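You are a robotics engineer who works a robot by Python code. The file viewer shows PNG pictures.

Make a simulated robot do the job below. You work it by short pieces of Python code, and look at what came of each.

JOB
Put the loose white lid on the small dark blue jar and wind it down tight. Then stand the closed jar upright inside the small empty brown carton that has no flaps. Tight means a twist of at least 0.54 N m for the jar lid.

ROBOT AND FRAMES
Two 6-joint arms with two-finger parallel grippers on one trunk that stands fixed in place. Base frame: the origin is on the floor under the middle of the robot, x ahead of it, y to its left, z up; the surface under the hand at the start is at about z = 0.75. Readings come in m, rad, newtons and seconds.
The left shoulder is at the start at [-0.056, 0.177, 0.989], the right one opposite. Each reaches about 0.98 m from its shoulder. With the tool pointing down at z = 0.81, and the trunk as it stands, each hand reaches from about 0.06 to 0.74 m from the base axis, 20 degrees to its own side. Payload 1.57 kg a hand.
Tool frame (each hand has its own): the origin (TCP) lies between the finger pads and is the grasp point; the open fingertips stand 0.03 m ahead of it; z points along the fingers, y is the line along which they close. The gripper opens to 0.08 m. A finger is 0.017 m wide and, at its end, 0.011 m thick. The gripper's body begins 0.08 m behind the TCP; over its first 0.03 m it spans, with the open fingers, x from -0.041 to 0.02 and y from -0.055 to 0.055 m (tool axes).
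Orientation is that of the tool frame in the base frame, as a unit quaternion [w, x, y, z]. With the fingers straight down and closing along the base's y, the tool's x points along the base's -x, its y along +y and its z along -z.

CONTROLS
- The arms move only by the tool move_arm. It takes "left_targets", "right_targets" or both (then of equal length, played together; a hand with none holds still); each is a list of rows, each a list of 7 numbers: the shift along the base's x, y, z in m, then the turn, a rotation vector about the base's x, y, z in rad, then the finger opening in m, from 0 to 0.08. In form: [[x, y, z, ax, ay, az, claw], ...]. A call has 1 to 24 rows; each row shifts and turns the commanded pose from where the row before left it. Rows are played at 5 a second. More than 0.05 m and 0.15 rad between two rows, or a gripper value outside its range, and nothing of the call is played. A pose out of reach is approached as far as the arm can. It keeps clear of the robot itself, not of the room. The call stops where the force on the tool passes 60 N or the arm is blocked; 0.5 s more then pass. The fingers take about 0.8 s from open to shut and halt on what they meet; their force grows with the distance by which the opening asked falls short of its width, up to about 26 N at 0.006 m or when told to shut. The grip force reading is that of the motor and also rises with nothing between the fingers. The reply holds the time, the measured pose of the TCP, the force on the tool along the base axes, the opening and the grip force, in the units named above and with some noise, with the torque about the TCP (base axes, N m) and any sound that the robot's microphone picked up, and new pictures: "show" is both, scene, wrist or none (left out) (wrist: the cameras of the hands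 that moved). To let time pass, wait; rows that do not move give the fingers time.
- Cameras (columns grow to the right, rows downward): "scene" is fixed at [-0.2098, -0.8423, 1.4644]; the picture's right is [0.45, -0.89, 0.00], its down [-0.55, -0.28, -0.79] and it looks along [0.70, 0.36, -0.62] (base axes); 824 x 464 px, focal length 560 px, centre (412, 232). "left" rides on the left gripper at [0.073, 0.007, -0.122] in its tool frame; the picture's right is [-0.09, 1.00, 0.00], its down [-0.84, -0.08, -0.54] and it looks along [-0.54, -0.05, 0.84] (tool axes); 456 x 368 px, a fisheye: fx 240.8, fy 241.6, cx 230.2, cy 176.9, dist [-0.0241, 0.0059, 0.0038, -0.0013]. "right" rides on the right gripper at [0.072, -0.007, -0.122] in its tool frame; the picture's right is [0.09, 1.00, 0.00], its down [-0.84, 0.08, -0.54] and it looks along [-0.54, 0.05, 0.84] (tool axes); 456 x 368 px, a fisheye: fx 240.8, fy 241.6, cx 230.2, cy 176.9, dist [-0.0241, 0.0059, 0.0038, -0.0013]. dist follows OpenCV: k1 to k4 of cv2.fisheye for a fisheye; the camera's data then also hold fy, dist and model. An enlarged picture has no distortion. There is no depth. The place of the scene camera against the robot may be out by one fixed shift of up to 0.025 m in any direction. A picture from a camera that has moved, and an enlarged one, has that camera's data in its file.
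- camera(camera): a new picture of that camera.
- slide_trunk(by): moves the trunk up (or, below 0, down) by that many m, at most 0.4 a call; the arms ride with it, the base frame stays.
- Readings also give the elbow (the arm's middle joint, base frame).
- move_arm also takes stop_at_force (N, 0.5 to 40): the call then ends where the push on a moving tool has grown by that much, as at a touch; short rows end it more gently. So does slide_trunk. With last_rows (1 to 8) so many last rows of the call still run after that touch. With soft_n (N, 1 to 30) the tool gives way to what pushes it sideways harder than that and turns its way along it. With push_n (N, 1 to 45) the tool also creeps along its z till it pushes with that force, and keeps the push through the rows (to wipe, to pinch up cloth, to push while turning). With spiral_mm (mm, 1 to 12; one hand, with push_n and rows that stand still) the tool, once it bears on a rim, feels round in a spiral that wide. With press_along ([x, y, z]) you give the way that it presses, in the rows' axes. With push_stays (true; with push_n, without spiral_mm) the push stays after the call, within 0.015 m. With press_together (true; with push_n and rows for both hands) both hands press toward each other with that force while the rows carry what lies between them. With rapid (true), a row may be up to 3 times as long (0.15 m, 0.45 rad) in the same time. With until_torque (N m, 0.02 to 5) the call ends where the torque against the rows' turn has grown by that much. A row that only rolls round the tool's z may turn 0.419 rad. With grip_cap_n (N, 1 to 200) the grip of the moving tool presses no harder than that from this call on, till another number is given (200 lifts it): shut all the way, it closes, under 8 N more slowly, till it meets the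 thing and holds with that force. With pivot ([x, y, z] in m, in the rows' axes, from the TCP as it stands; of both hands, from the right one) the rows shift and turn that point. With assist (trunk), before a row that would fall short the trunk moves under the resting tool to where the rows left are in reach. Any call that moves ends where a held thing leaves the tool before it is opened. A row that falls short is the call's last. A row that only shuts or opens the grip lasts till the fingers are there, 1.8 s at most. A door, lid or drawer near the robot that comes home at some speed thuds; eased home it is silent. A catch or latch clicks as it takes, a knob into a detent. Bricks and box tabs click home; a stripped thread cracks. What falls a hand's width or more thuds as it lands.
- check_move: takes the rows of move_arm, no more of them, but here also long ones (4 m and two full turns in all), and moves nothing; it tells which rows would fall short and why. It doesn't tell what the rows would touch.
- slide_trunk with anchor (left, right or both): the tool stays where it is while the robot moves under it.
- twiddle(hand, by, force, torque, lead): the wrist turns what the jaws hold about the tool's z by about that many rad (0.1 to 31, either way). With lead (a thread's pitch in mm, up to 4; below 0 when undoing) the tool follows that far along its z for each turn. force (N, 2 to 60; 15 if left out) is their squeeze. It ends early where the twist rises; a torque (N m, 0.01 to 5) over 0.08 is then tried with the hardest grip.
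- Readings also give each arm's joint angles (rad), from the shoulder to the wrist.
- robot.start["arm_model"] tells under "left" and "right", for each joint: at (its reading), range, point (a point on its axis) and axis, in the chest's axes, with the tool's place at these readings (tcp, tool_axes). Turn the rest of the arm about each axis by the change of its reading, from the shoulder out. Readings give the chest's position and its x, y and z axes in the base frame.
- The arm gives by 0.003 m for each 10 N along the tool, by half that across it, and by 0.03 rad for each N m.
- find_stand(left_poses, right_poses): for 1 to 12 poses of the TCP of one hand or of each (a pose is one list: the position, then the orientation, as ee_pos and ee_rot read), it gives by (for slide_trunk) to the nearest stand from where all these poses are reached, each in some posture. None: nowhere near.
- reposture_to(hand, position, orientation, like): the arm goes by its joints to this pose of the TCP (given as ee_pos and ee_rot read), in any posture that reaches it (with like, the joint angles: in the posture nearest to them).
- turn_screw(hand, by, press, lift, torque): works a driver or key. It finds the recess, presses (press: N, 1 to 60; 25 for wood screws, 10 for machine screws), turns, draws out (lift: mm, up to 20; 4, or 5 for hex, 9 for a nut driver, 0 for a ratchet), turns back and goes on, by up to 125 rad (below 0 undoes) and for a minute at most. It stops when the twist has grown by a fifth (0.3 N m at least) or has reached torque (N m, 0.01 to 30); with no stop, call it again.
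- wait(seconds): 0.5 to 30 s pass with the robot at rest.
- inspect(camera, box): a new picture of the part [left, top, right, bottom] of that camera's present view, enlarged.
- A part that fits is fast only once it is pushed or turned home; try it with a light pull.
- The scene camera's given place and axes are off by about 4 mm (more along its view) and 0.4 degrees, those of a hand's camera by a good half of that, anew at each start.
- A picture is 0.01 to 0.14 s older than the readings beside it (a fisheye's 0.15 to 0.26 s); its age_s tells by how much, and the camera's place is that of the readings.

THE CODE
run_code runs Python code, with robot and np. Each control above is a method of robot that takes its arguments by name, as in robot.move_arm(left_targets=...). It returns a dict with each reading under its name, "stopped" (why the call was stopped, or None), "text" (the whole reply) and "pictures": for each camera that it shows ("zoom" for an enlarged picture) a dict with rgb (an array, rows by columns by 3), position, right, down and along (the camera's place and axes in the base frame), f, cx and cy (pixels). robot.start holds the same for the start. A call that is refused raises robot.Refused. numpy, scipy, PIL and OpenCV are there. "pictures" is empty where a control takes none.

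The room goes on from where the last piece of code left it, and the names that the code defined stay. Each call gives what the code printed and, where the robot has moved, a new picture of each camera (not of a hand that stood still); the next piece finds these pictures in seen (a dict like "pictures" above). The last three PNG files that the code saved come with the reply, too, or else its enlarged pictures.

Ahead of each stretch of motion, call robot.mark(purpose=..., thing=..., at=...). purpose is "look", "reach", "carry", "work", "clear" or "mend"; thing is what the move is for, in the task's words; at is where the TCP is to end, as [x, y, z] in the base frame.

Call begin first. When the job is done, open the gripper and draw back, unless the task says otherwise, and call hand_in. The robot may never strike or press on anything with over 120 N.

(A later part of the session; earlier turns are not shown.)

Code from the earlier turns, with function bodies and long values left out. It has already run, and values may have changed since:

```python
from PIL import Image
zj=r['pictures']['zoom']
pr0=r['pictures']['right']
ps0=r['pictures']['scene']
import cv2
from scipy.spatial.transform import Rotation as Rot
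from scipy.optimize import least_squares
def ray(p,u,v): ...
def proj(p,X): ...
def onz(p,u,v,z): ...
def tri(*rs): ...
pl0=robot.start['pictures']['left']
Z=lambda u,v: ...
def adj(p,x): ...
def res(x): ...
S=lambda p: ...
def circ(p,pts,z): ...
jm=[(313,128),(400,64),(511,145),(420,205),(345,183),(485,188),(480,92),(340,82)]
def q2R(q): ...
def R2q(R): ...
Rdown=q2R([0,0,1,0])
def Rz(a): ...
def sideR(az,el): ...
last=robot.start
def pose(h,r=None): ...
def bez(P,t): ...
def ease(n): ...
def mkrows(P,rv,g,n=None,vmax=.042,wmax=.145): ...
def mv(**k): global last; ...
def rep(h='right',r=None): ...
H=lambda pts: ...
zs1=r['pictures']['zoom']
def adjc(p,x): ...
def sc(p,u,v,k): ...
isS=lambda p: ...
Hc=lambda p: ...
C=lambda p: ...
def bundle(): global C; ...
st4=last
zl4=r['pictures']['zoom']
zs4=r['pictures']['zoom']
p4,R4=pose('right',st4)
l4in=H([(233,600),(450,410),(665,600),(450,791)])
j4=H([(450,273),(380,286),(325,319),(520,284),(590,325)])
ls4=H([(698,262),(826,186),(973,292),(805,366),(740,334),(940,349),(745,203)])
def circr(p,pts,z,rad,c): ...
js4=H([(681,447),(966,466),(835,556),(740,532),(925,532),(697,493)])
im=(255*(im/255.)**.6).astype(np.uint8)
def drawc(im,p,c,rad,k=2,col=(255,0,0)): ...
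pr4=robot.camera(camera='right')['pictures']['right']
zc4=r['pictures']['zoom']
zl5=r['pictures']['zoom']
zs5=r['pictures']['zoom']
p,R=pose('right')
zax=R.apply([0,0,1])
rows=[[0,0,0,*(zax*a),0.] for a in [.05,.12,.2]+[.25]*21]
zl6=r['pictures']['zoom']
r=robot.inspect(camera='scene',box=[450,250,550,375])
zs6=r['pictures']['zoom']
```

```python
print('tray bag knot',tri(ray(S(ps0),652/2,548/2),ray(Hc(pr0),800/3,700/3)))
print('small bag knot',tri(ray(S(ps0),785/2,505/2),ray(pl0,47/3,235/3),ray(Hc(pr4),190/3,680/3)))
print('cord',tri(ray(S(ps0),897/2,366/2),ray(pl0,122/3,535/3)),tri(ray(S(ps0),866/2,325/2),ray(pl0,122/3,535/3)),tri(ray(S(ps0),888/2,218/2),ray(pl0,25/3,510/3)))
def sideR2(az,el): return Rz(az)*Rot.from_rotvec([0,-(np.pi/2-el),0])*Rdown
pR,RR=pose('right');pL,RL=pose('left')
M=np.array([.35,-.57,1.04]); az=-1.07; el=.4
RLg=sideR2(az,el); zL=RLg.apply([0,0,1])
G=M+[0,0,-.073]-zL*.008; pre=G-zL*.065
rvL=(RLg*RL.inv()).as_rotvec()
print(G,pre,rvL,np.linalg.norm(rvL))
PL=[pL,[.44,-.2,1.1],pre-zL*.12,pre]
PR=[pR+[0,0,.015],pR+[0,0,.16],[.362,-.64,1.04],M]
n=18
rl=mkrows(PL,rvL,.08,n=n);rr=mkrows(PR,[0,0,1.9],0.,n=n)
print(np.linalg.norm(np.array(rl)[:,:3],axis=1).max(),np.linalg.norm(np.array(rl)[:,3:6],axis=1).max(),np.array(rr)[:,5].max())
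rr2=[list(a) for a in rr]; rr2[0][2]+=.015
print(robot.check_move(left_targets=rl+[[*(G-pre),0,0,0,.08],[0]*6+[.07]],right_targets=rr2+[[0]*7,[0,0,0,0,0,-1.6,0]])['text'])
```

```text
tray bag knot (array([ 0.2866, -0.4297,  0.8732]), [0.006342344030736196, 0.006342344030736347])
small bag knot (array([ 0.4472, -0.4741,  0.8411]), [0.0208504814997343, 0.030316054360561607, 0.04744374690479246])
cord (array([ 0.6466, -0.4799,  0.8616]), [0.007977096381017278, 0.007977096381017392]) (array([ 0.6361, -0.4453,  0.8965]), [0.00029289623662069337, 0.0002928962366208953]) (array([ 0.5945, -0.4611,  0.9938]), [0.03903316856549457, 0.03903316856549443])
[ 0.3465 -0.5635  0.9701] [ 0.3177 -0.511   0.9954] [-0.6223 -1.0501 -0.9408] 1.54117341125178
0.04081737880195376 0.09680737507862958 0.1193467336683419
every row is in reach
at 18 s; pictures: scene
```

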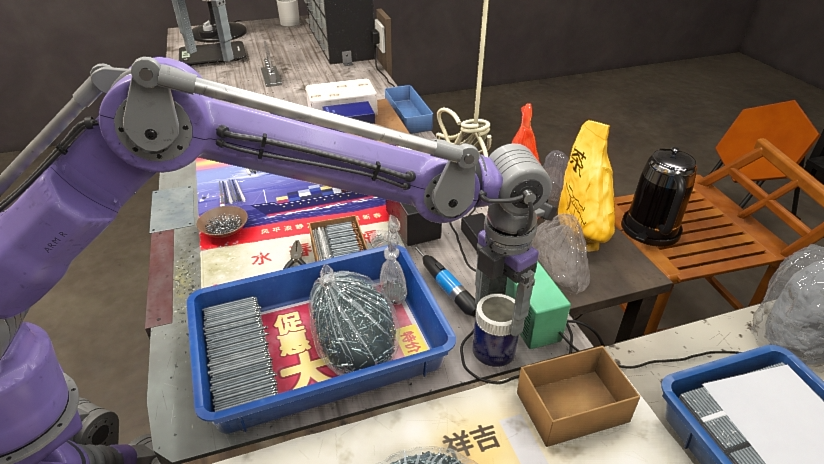

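```python
M=np.array([.35,-.57,1.06])
robot.mark(purpose='carry',thing='dark blue jar',at=M.tolist())
r=mv(right_targets=[[0,0,a,0,0,0,0.] for a in (.003,.004,.005,.004,0,0)]);rep();print(r.get('right_mean force'));st7=last
r=robot.inspect(camera='right',box=[150,55,310,215]); zl7=r['pictures']['zoom']; Image.fromarray(zl7['rgb']).resize((912,912),Image.LANCZOS).save('a.png')
r=robot.inspect(camera='scene',box=[450,250,550,375]); zs7=r['pictures']['zoom']; Image.fromarray(zs7['rgb']).resize((1648,928),Image.LANCZOS).save('b.png')
print('small bag',onz(S(ps0),394,295,.77),[onz(S(ps0),394,216,z) for z in (.88,.9,.92)])
```

```text
t 19.4 stopped None ee_pos=[0.3729, -0.6836, 0.8703] ee_rot=[-0.001, 0.974, -0.226, -0.001] ft_force=[-0.7, -0.3, -1.3] ft_torque=[0.0, -0.01, -0.01] gripper_width=0.066 grasp_force=26.4 joint angles=[0.892, 0.794, 0.0, 1.82, 0.115, 1.482, 2.7]
[-0.18, 0.04, -2.12]
small bag [ 0.3934 -0.4881  0.77  ] [array([ 0.4678, -0.4506,  0.88  ]), array([ 0.4441, -0.4641,  0.9   ]), array([ 0.4203, -0.4776,  0.92  ])]
at 19 s; pictures: scene, right, a.png, b.png
```

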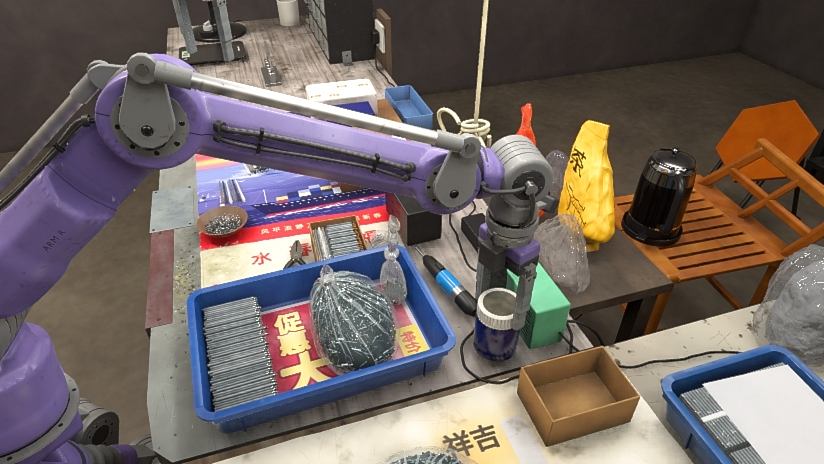

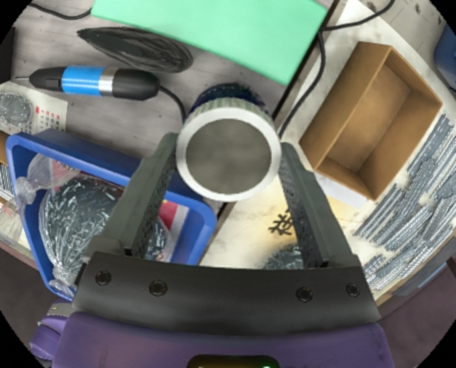

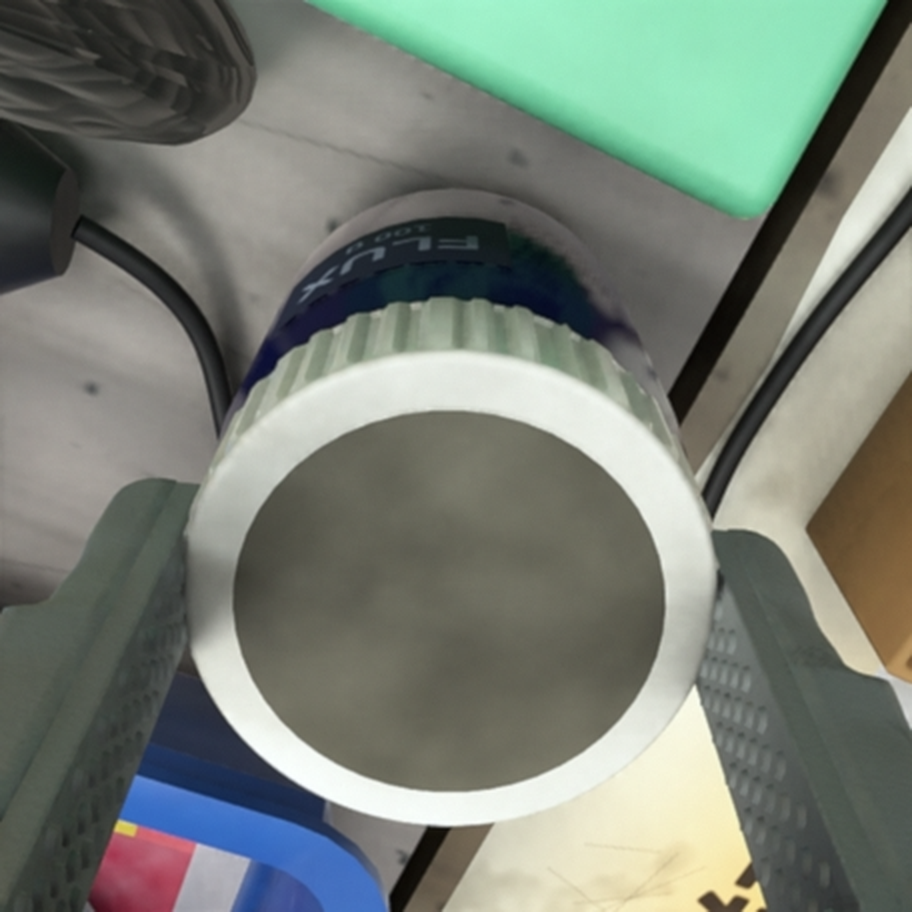

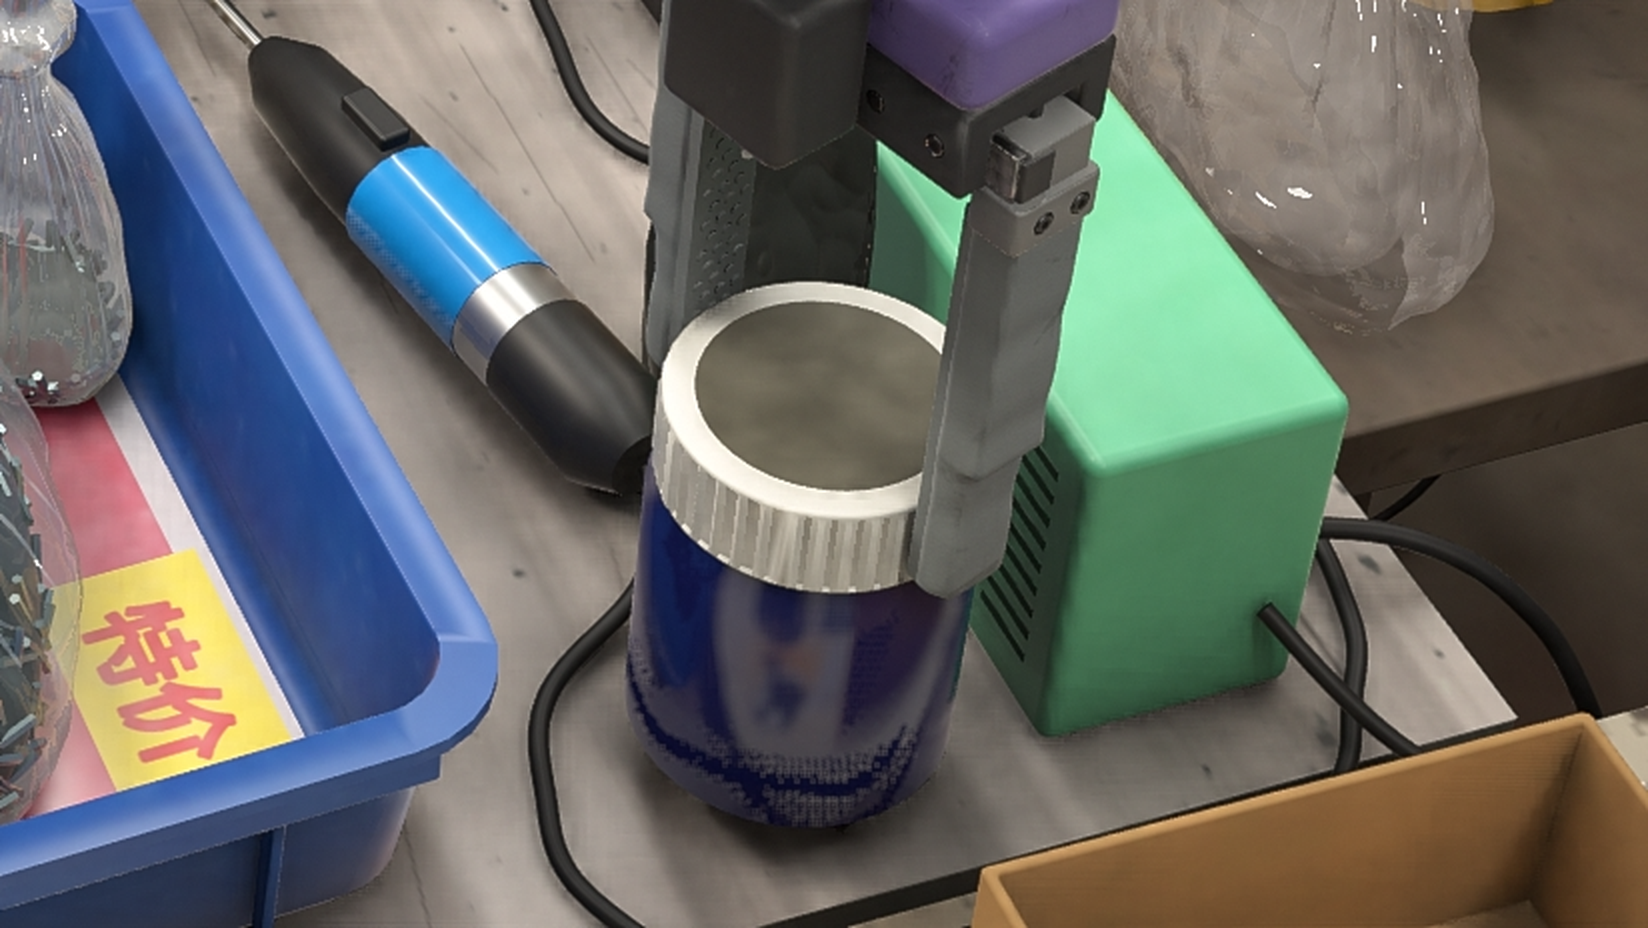

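```python
pR,RR=pose('right');pL,RL=pose('left')
G=M+[0,0,-.073]-zL*.008; pre=G-zL*.07
rvL=(RLg*RL.inv()).as_rotvec()
PL=[pL,[.44,-.2,1.11],pre-zL*.12,pre]
PR=[pR,pR+[0,0,.14],[.362,-.64,1.06],M]
n=18
rl=mkrows(PL,rvL,.08,n=n)+[[0]*6+[.08]]*2;rr=mkrows(PR,[0,0,1.9],0.,n=n)+[[0]*7]*2
c=robot.check_move(left_targets=rl,right_targets=rr)['text'];print(c)
if 'every row' in c:
    r=mv(left_targets=rl,right_targets=rr);rep();rep('left');st8=last;print(r.get('right_mean force'),r.get('left_mean force'))
    r=robot.inspect(camera='left',box=[130,40,330,240]); zL8=r['pictures']['zoom']; Image.fromarray(zL8['rgb']).resize((912,912),Image.LANCZOS).save('a.png')
    r=robot.inspect(camera='scene',box=[330,100,520,270]); zs8=r['pictures']['zoom']; Image.fromarray(zs8['rgb']).resize((1648,928),Image.LANCZOS).save('b.png')
```

```text
every row is in reach
t 23.6 stopped None ee_pos=[0.3489, -0.5696, 1.0596] ee_rot=[-0.002, 0.751, 0.66, 0.001] ft_force=[-0.4, 0.3, -1.7] ft_torque=[0.01, -0.01, 0.0] gripper_width=0.066 grasp_force=26.2 joint angles=[0.833, 0.347, 0.0, 1.496, 0.11, 1.475, 0.862]
t 23.6 stopped None ee_pos=[0.3172, -0.5066, 1.0179] ee_rot=[0.475, 0.424, 0.717, -0.283] ft_force=[-0.5, -0.1, 0.3] ft_torque=[-0.01, 0.04, -0.01] gripper_width=0.0801 grasp_force=0.0 joint angles=[-1.103, 0.557, 0.0, 2.021, -0.229, 0.337, 0.108]
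[0.07, 0.21, -1.7] [-0.21, -0.2, 0.02]
at 24 s; pictures: scene, right, left, a.png, b.png
```

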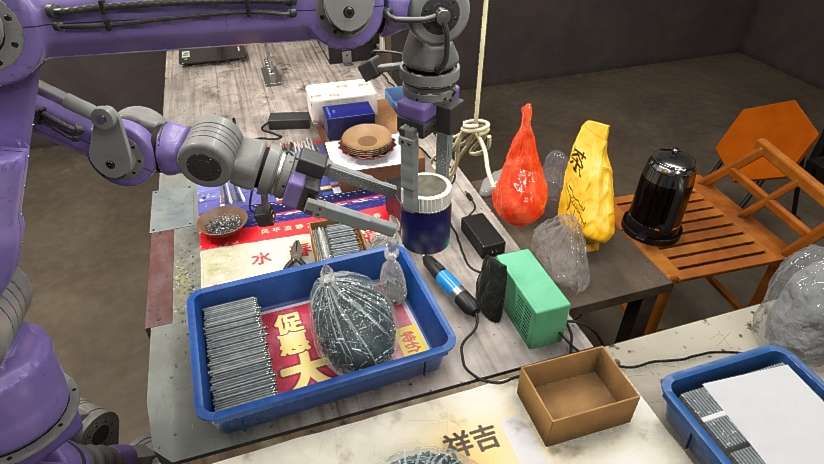

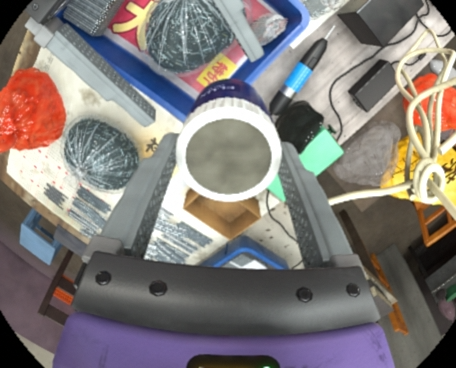

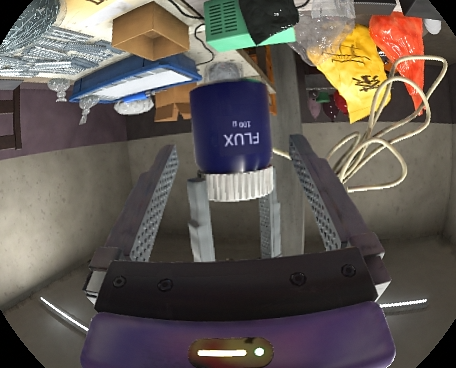

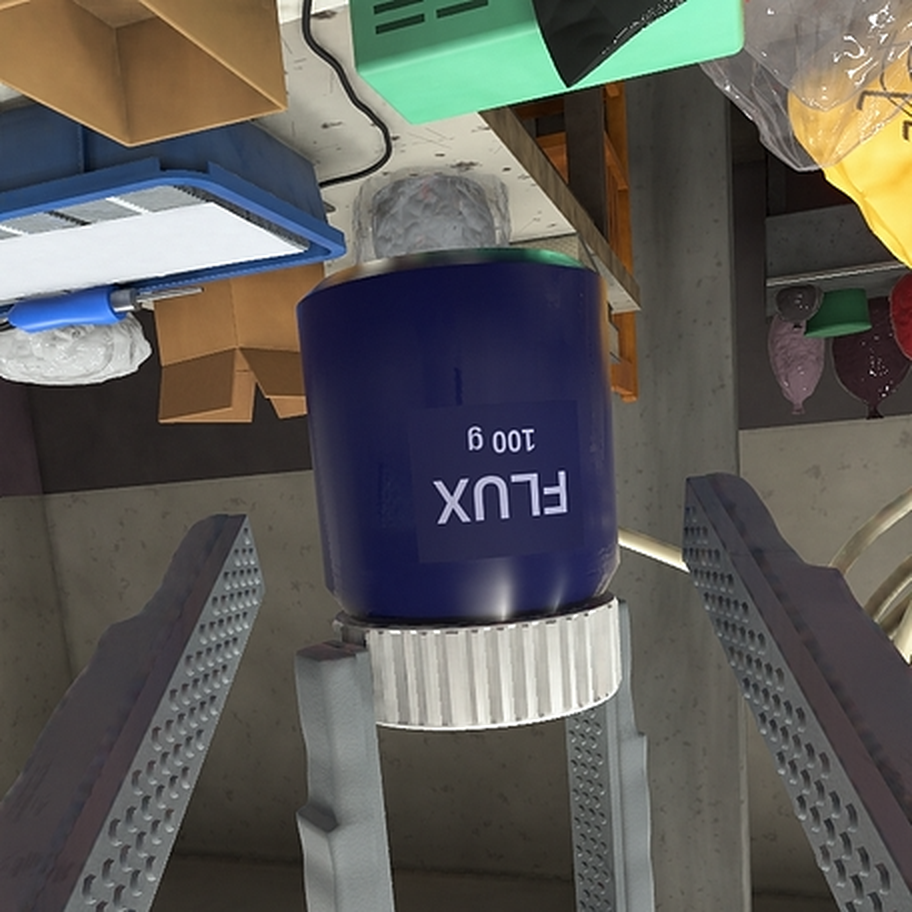

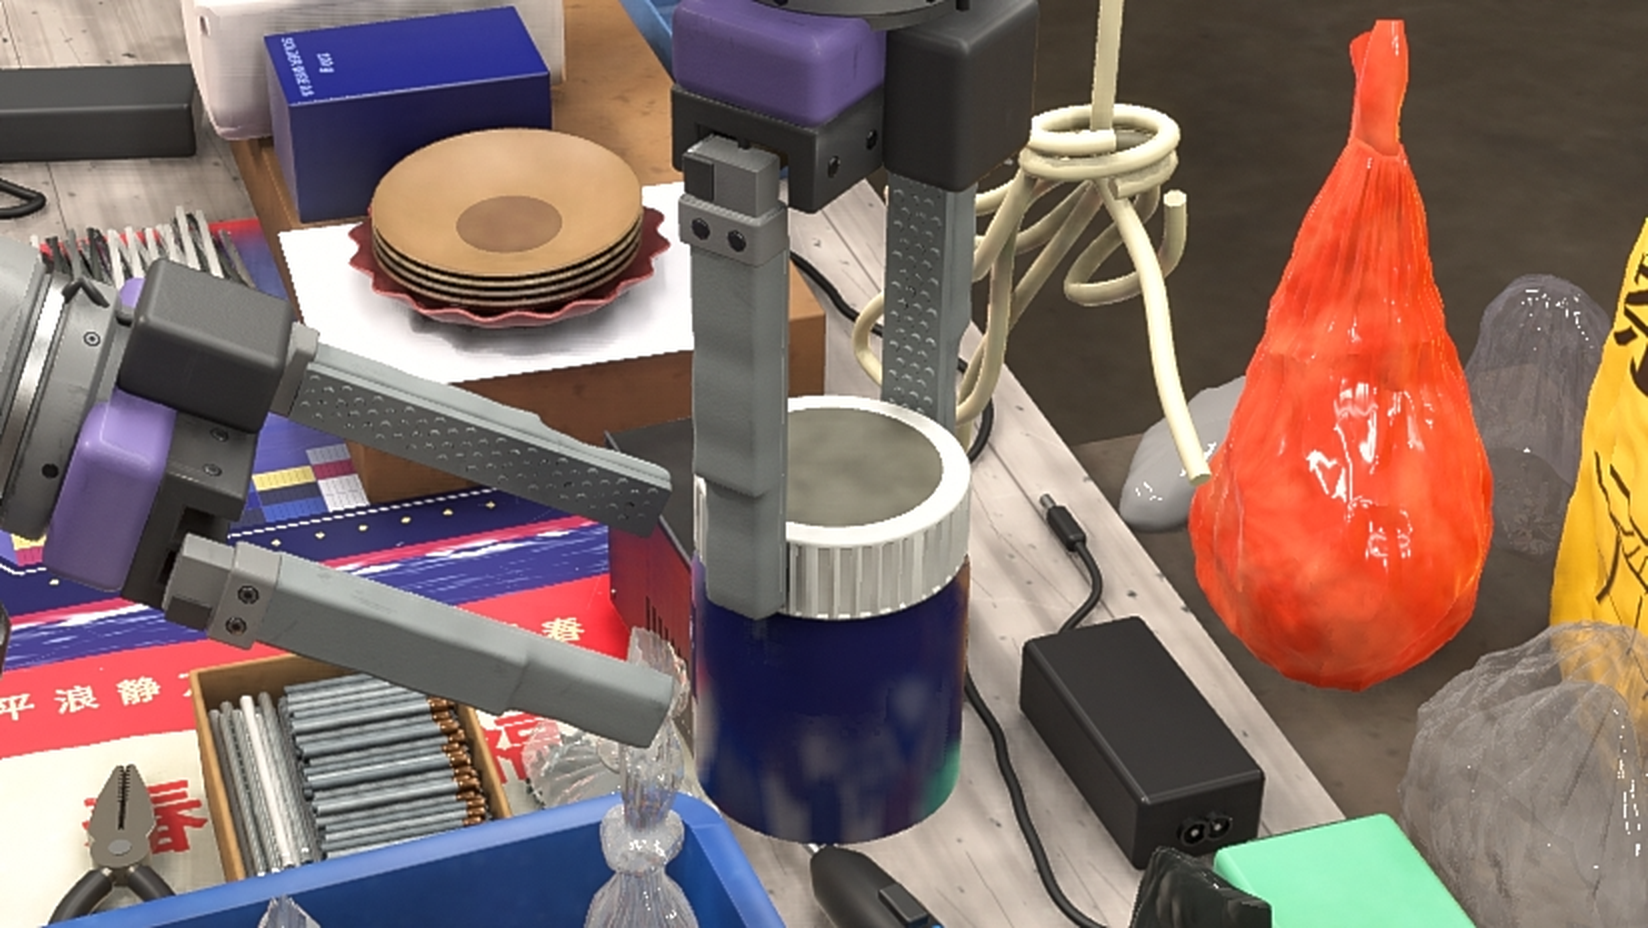

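```python
pR,RR=pose('right');pL,RL=pose('left')
obs=[([.0085,-.04,.03],(248,514)),([-.0085,-.04,.03],(265,598)),([.0085,.04,.03],(687,476)),([-.0085,.04,.03],(684,560))]
def f(x):
    r=[]
    for X,uv in obs: r+=list((proj(adjc(zL8,x),pL+RL.apply(X))[0]-(np.array(uv)/2-.25))/1.0)
    return r+list(x[:3]/.0025)+list(x[3:]/.005)
xl=least_squares(f,np.zeros(6)).x;print(xl,np.array(f(xl)))
q=adjc(zL8,xl)
def axis_from(q,a,b,rad):
    (o,d1),(o,d2)=ray(q,*a),ray(q,*b)
    a1=np.arctan2(d1[1],d1[0]);a2=np.arctan2(d2[1],d2[0]);D=rad/np.sin(abs(a1-a2)/2);m=(a1+a2)/2
    return o[:2]+D*np.array([np.cos(m),np.sin(m)])
for a,b in [((149,160),(303,146)),((162,285),(309,270))]:
    c=axis_from(q,a,b,.0345);print(c,RL.inv().apply(np.r_[c,pR[2]-.073]-pL))
print('by readings',RL.inv().apply(pR+RR.apply([0,0,.073])-pL))
im=cv2.resize(zL8['rgb'],None,fx=2,fy=2,interpolation=cv2.INTER_CUBIC)
for dz in (.036,.073,.108): drawc(im,q,pR-[0,0,dz],.0345)
Image.fromarray(im).save('a.png')
```

```text
[-0.0008 -0.0028  0.0002  0.0026 -0.0004  0.0016] [-0.666   0.6657  0.5801 -1.2076  0.2249  0.0733 -0.1648  0.2455 -0.3099
 -1.1265  0.0844  0.5193 -0.071   0.3238]
[ 0.3514 -0.5709] [ 0.0006 -0.0007  0.0793]
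[ 0.3511 -0.571 ] [ 0.0006 -0.0011  0.0793]
by readings [ 0.0016 -0.0023  0.0768]
at 24 s; pictures: a.png
```

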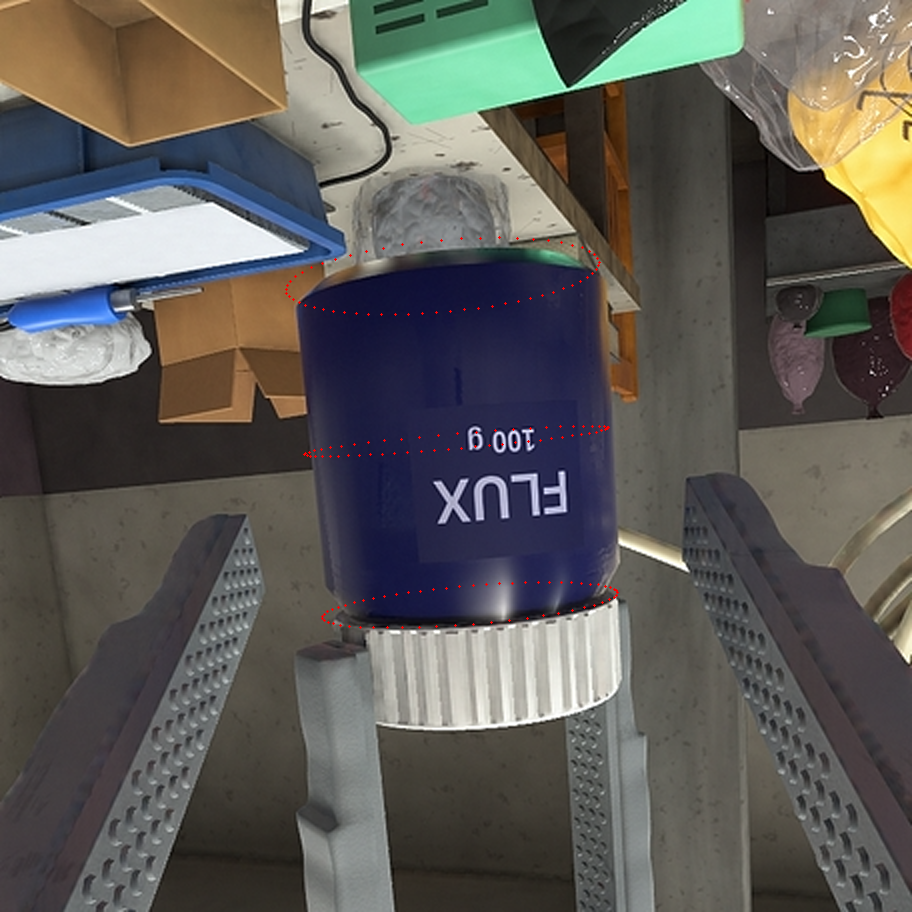

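```python
G=pL+RL.apply([0,-.0012,.069])
robot.mark(purpose='reach',thing='dark blue jar',at=G.tolist())
rl=mkrows([pL,pL+RL.apply([0,-.0012,.034]),G],[0,0,0],.08,n=6)
r=mv(left_targets=rl);rep();rep('left');st9=last
r=robot.inspect(camera='left',box=[130,40,330,240]); zL9=r['pictures']['zoom']; Image.fromarray(zL9['rgb']).resize((912,912),Image.LANCZOS).save('a.png')
pR,RR=pose('right');pL,RL=pose('left');print('by readings',RL.inv().apply(pR+RR.apply([0,0,.073])-pL))
```

```text
t 25.3 stopped None ee_pos=[0.3488, -0.5699, 1.0595] ee_rot=[-0.002, 0.752, 0.659, 0.001] ft_force=[0.3, -0.6, -1.9] ft_torque=[-0.03, -0.02, 0.0] gripper_width=0.066 grasp_force=26.0 joint angles=[0.833, 0.347, 0.0, 1.496, 0.11, 1.475, 0.864]
t 25.3 stopped None ee_pos=[0.3454, -0.5642, 0.991] ee_rot=[0.476, 0.424, 0.717, -0.282] ft_force=[0.1, 0.9, 0.1] ft_torque=[-0.02, 0.01, -0.02] gripper_width=0.0801 grasp_force=0.0 joint angles=[-1.098, 0.766, 0.0, 1.948, -0.213, 0.335, 0.091]
by readings [0.0017 0.0003 0.0076]
at 25 s; pictures: scene, left, a.png
```

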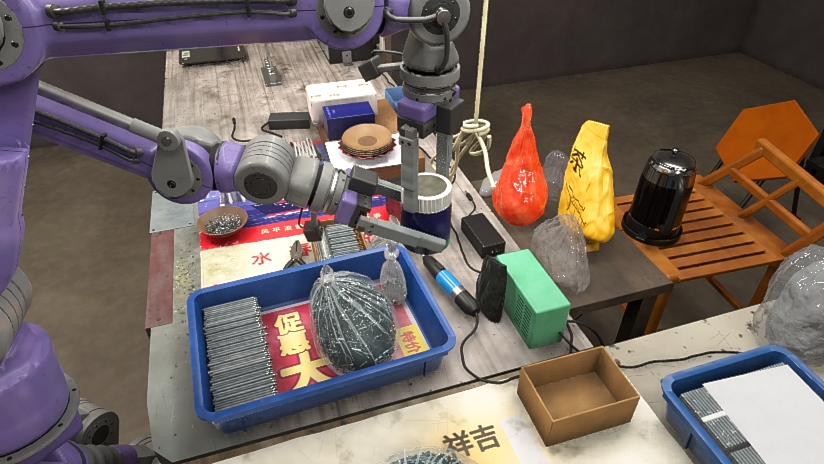

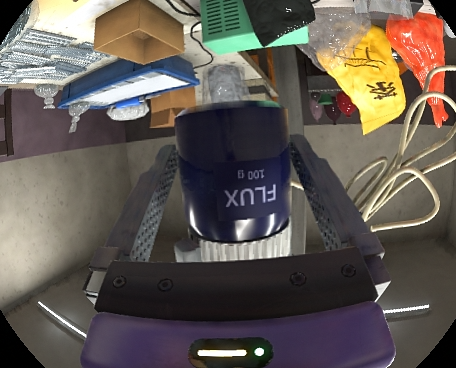

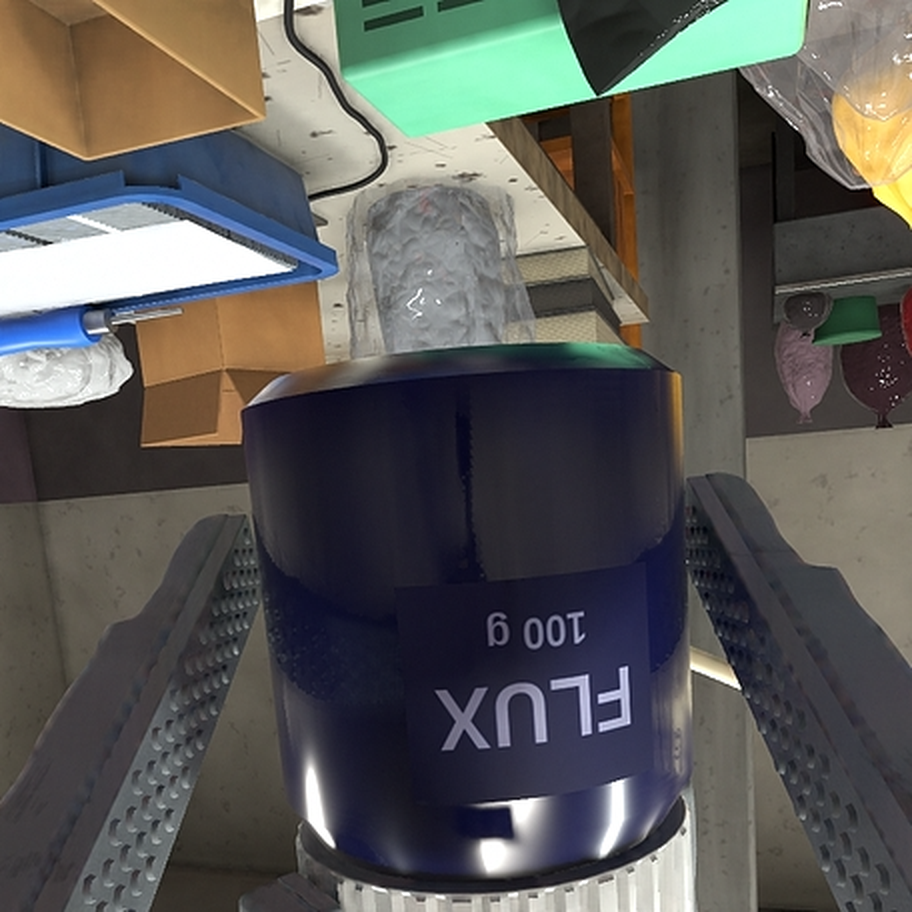

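```python
r=mv(left_targets=[[0,0,0,0,0,0,0.]]);rep();rep('left');st10=last;print(r.get('right_mean force'),r.get('left_mean force'))
r=robot.inspect(camera='left',box=[130,70,330,270]); zL10=r['pictures']['zoom']; Image.fromarray(zL10['rgb']).resize((912,912),Image.LANCZOS).save('a.png')
zR10=robot.inspect(camera='right',box=[150,55,310,215])['pictures']['zoom']
```

```text
t 26.4 stopped None ee_pos=[0.3487, -0.5699, 1.0593] ee_rot=[-0.002, 0.752, 0.66, 0.0] ft_force=[-1.3, 0.0, -3.2] ft_torque=[-0.02, 0.06, 0.02] gripper_width=0.066 grasp_force=25.9 joint angles=[0.833, 0.347, 0.0, 1.496, 0.108, 1.477, 0.864]
t 26.4 stopped None ee_pos=[0.3459, -0.5639, 0.9907] ee_rot=[0.475, 0.425, 0.717, -0.282] ft_force=[2.0, 0.4, 0.6] ft_torque=[-0.01, -0.01, -0.02] gripper_width=0.0697 grasp_force=26.2 joint angles=[-1.096, 0.766, 0.0, 1.948, -0.211, 0.337, 0.091]
[-1.15, -0.09, -1.86] [1.07, -0.03, 0.3]
at 26 s; pictures: scene, left, a.png
```

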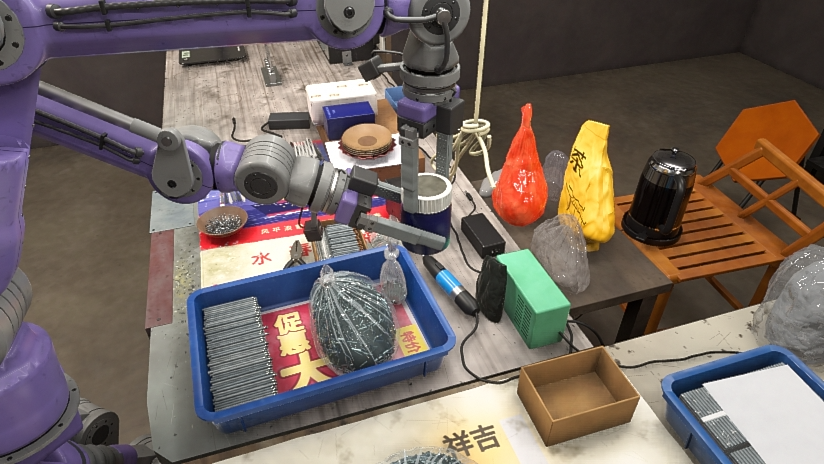

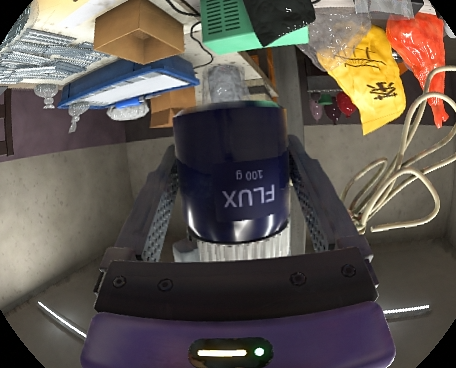

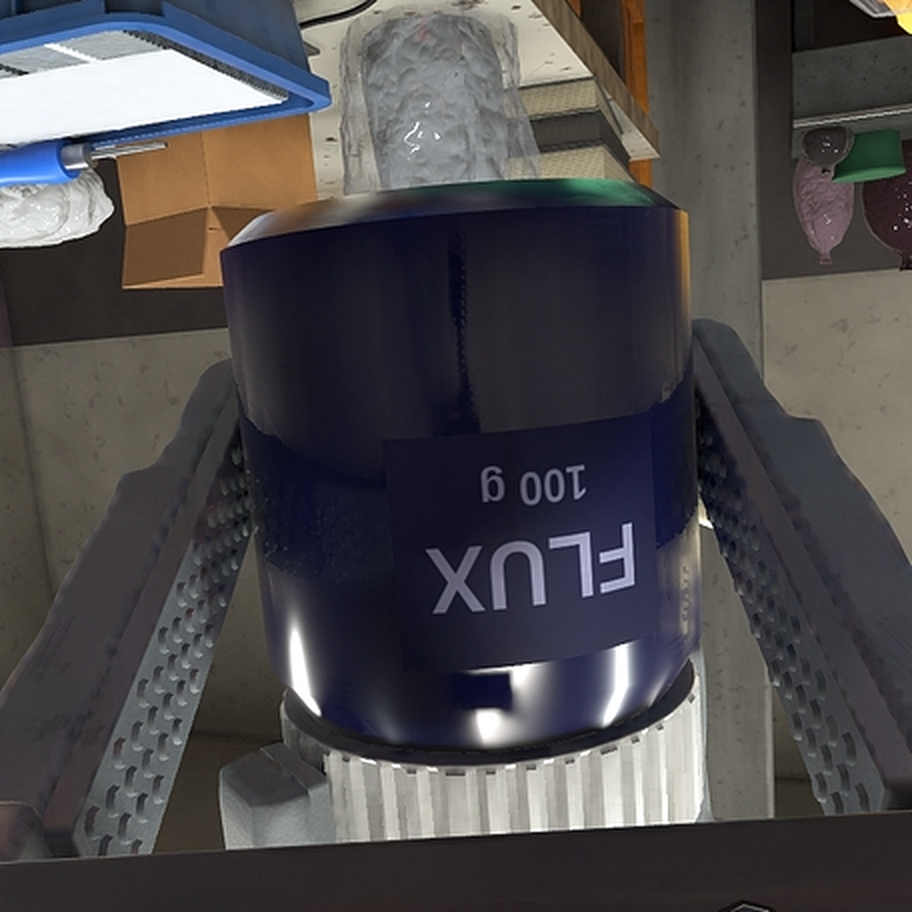

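```python
pR,RR=pose('right');zax=RR.apply([0,0,1])
robot.mark(purpose='work',thing='white lid',at=pR.tolist())
rows=[[0,0,-.00002,*(zax*.04),0.]]*24
r=mv(right_targets=rows,until_torque=.7);print(r['text']);st11=last
r=robot.inspect(camera='left',box=[130,70,330,270]); zL11=r['pictures']['zoom']; Image.fromarray(zL11['rgb']).resize((912,912),Image.LANCZOS).save('a.png')
zR11=robot.inspect(camera='right',box=[150,55,310,215])['pictures']['zoom']
Image.fromarray(np.hstack([zR10['rgb'],zR11['rgb']])).resize((1824,912),Image.LANCZOS).save('b.png')
```

```text
t: 29.6
left_ee_pos: [0.3454, -0.5642, 0.991]
left_ee_rot: [0.472, 0.429, 0.715, -0.286]
left_ft_force: [0.9, 0.7, 0.7]
left_ft_torque: [-0.06, 0.01, 0.1]
left_gripper_width: 0.0697
left_grasp_force: 25.7
left_joint angles: [-1.093, 0.764, 0.0, 1.946, -0.155, 0.333, 0.033]
left_elbow: [0.0908, -0.0354, 1.2142]
right_ee_pos: [0.3477, -0.57, 1.0591]
right_ee_rot: [-0.002, 0.811, 0.585, -0.002]
right_ft_force: [-0.1, -0.2, -1.5]
right_ft_torque: [-0.01, 0.0, -0.11]
right_gripper_width: 0.066
right_grasp_force: 25.9
right_joint angles: [0.831, 0.347, 0.0, 1.494, 0.105, 1.478, 1.058]
right_elbow: [0.0722, -0.2617, 1.2959]
right joints allow a turn about the tool's z of: [1.92, -4.014]
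trunk travel left (down, up): [-0.272, 0.056]
chest position: [-0.0856, -0.001, 0.9923]
chest axes: [[0.9895, 0.0, -0.1448], [0.0, 1.0, 0.0001], [0.1448, -0.0001, 0.9895]]
stopped in row 6 (right hand): the torque grew by the amount asked; the commanded pose is now the measured one
at 30 s; pictures: scene, right, a.png, b.png
```

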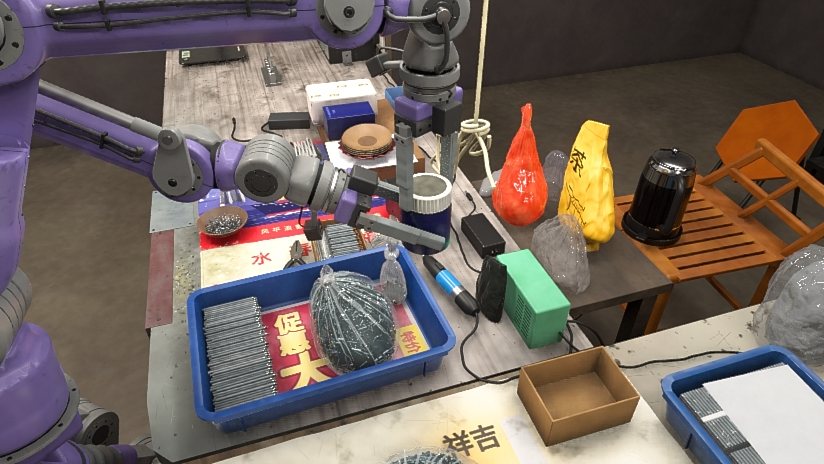

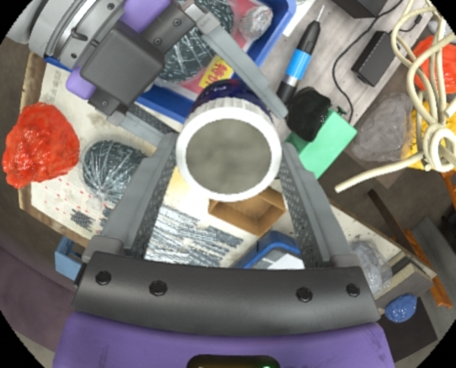

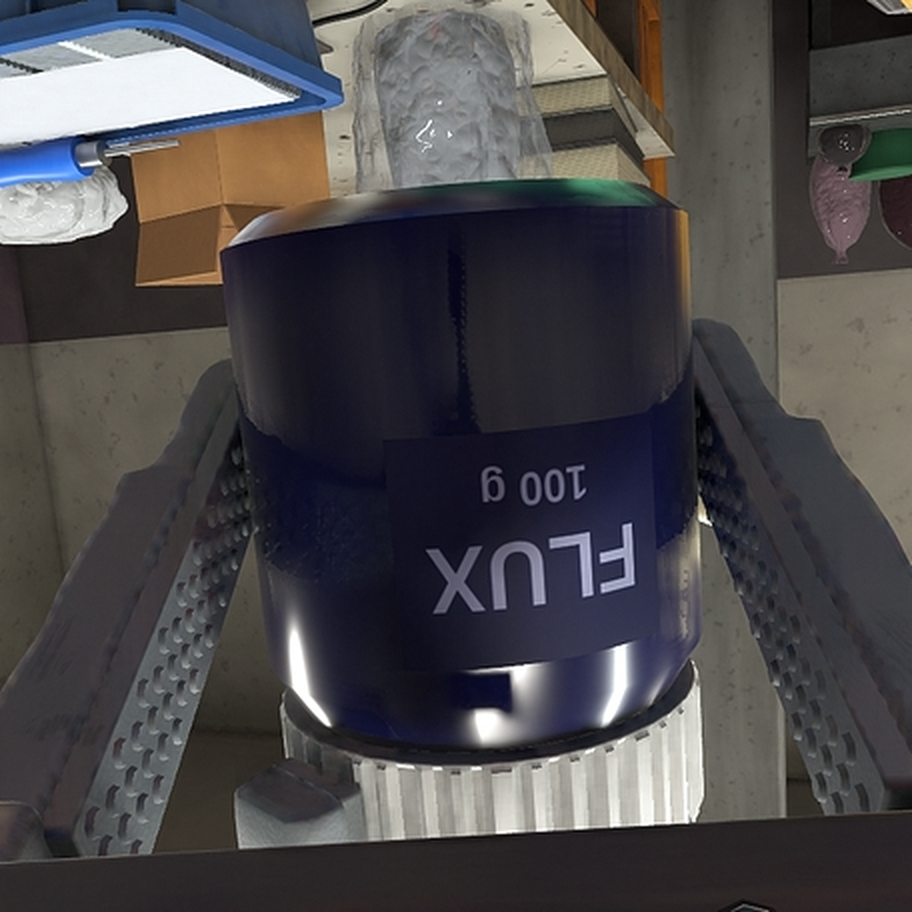

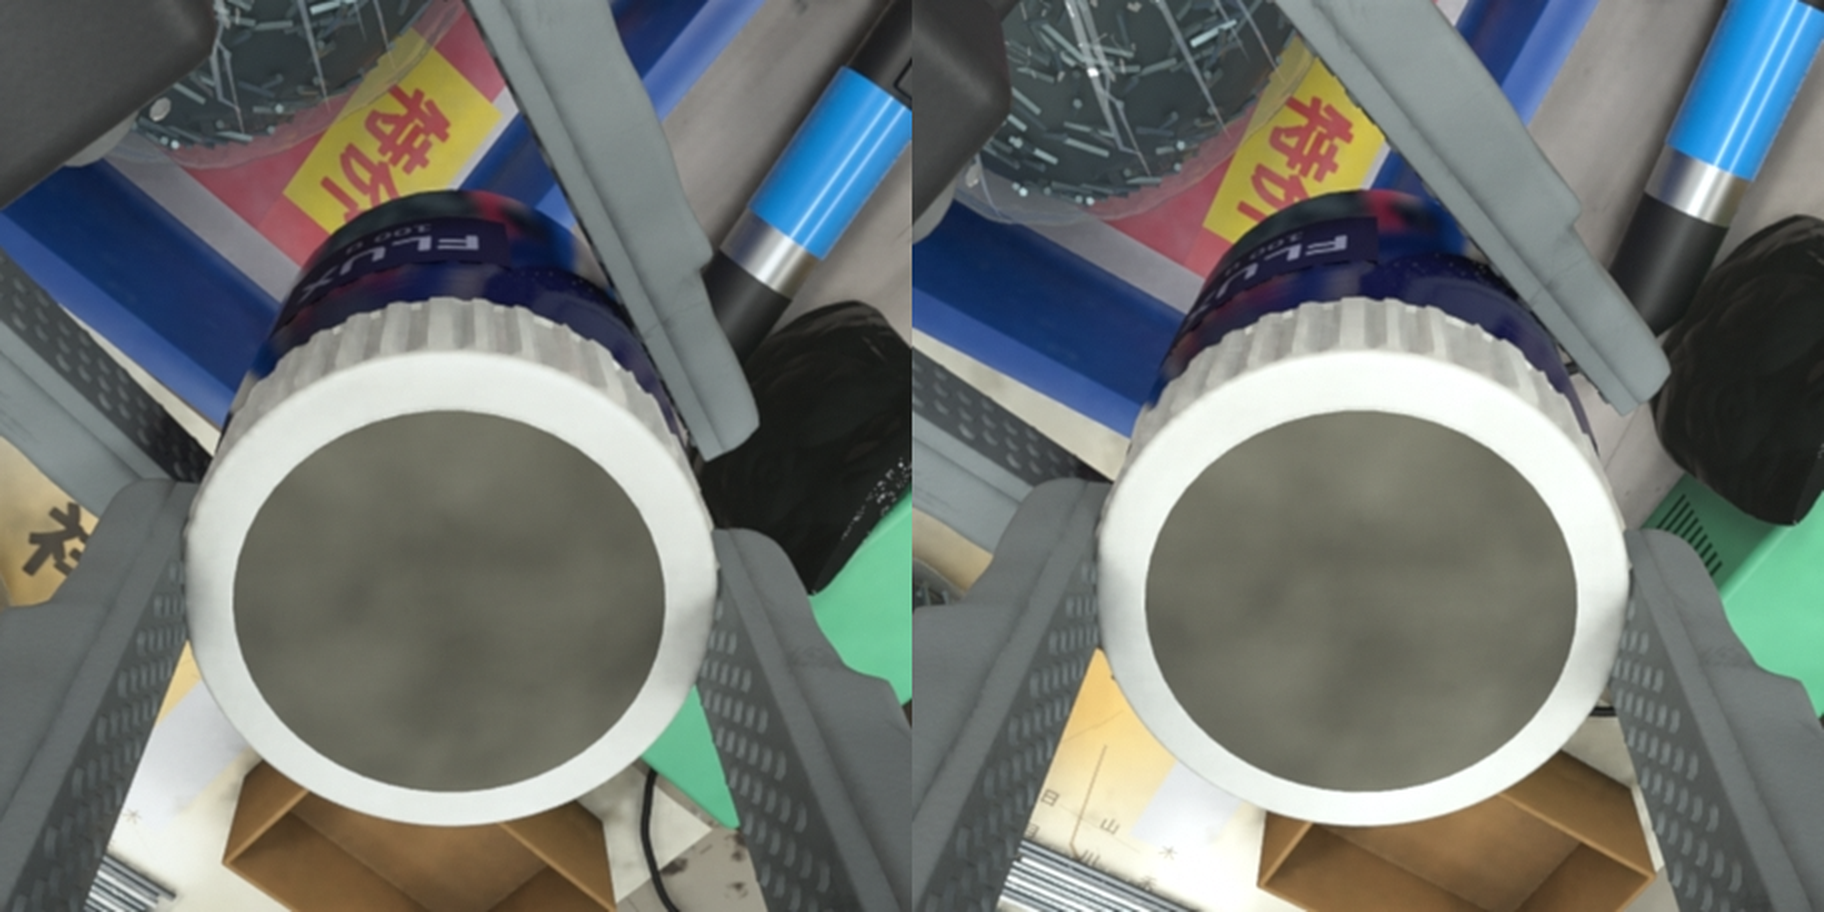

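```python
r=robot.inspect(camera='scene',box=[505,335,655,455]); zsc=r['pictures']['zoom']
im=cv2.resize(zsc['rgb'],None,fx=2,fy=2,interpolation=cv2.INTER_CUBIC)
print(tri(ray(Hc(zc4),81,389),ray(S(zj),524,424)),tri(ray(Hc(zc4),288,342),ray(S(zs1),749,251)))
cs=np.array([onz(S(ps0),u/2-.25,v/2-.25,.806) for u,v in [(1043,734),(1206,692),(1279,792),(1102,843)]]);print(cs,cs.mean(0),np.linalg.norm(cs-np.roll(cs,1,0),axis=1))
print('hand cam bottom corners',onz(Hc(zc4),29,51,.748),onz(Hc(zc4),45,366,.748))
CC=cs.mean(0)
drawc(im,S(zsc),CC,.0355);drawc(im,S(zsc),[CC[0],CC[1],.751],.0355,col=(0,255,0))
Image.fromarray(im).save('a.png')
```

```text
(array([ 0.3118, -0.743 ,  0.8091]), [0.0002797185181409356, 0.00027971851814106427]) (array([ 0.2462, -0.8069,  0.8093]), [0.0006448604007173655, 0.0006448604007173404])
[[ 0.3149 -0.7413  0.806 ]
 [ 0.4077 -0.8377  0.806 ]
 [ 0.3407 -0.9016  0.806 ]
 [ 0.2467 -0.8045  0.806 ]] [ 0.3275 -0.8213  0.806 ] [0.093  0.1338 0.0926 0.1351]
hand cam bottom corners [ 0.4023 -0.837   0.748 ] [ 0.3112 -0.7414  0.748 ]
at 30 s; pictures: a.png
```

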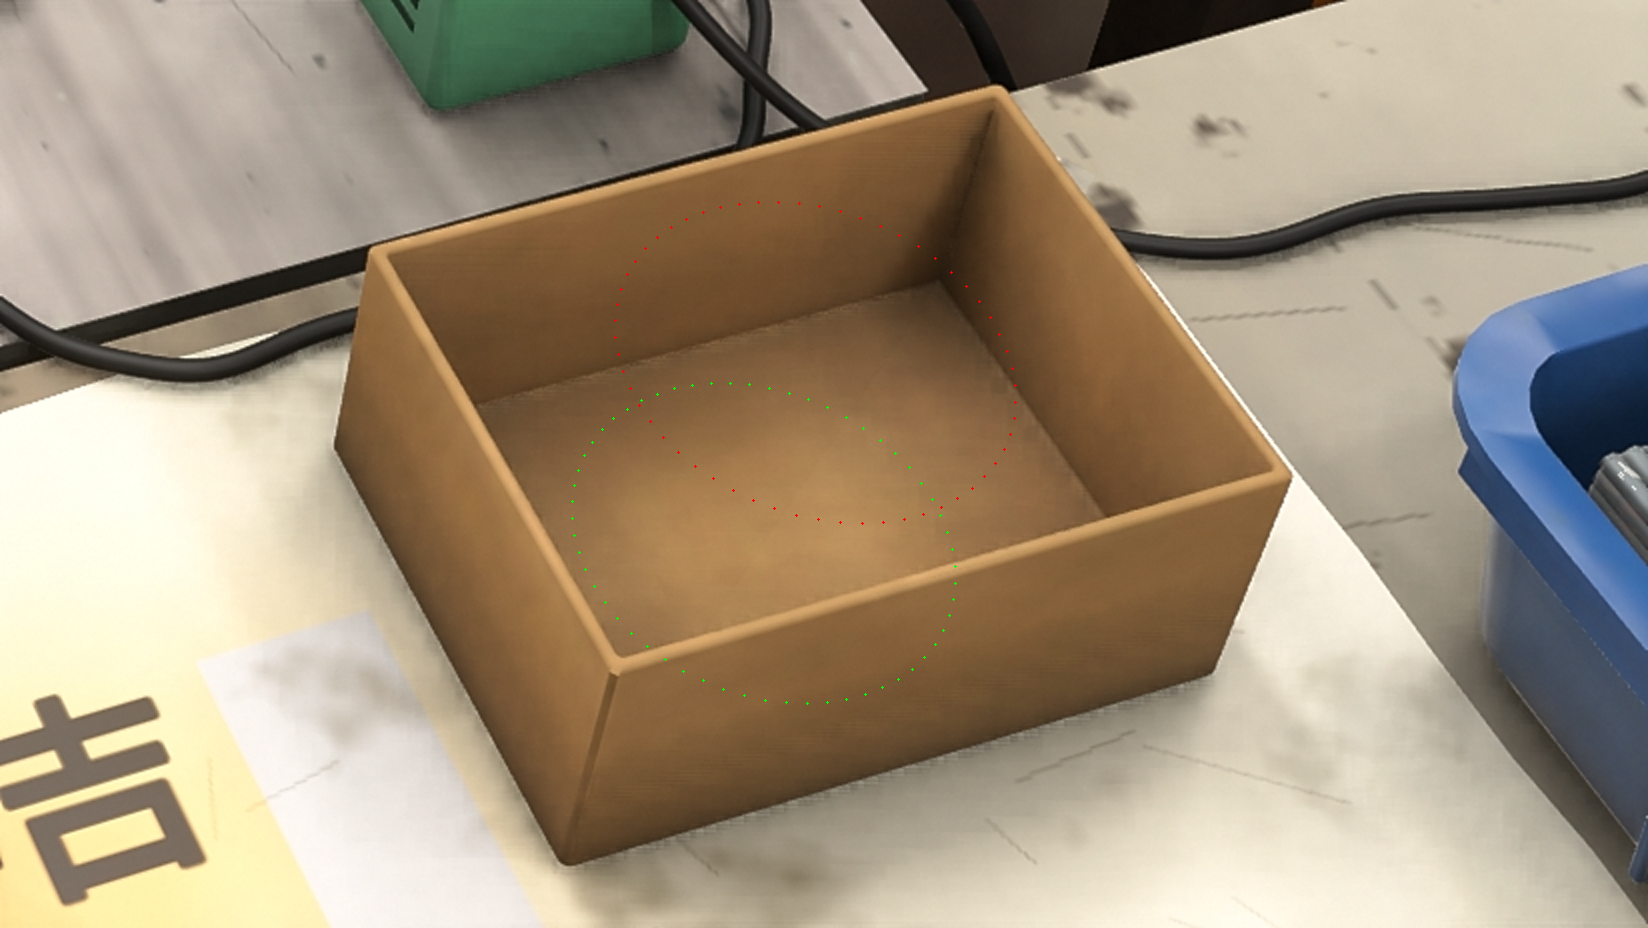

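```python
pR,RR=pose('right');pL,RL=pose('left')
PR=[pR,pR+.07*np.array([.45,-.89,0]),[.33,-.79,1.05],[.325,-.822,1.0],[.325,-.822,.94]]
endL=pL-RL.apply([0,0,.15])
rr=mkrows(PR,[0,0,0],0.,n=12)+[[0]*7]*2
rl=mkrows([pL,endL],[0,0,0],.08,n=9)+[[0]*6+[.08]]*5
c=robot.check_move(left_targets=rl+[[0]*6+[.08]],right_targets=rr+[[0,0,-.085,0,0,0,0]])['text'];print(c,np.linalg.norm(np.array(rr)[:,:3],axis=1).max())
if 'every row' in c:
    robot.mark(purpose='clear',thing='dark blue jar',at=endL.tolist())
    r=mv(left_targets=[[0]*6+[.08]]);rep();rep('left');print(r.get('right_mean force'))
    if r['left_gripper_width']>.078 and r['right_gripper_width']>.06:
        robot.mark(purpose='carry',thing='closed jar',at=[.325,-.822,.86])
        r=mv(left_targets=rl,right_targets=rr);rep();rep('left');st12=last;print(r.get('right_mean force'))
        r=robot.inspect(camera='right',box=[120,10,340,230]); zR12=r['pictures']['zoom']; Image.fromarray(zR12['rgb']).resize((912,912),Image.LANCZOS).save('a.png')
        r=robot.inspect(camera='scene',box=[505,270,685,455]); zs12=r['pictures']['zoom']; Image.fromarray(zs12['rgb']).resize((1648,928),Image.LANCZOS).save('b.png')
```

```text
right hand would fall short: row 7, 8, 9, 10, 11, 12, 13, 14, 15 (row 7: the arm is stretched; short by 0.02 m and 0.0 rad; another posture of the arm reaches the last pose; with assist the robot looks for a place from which the rows are in reach) 0.03949033024293231
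at 30 s; pictures: scene
```

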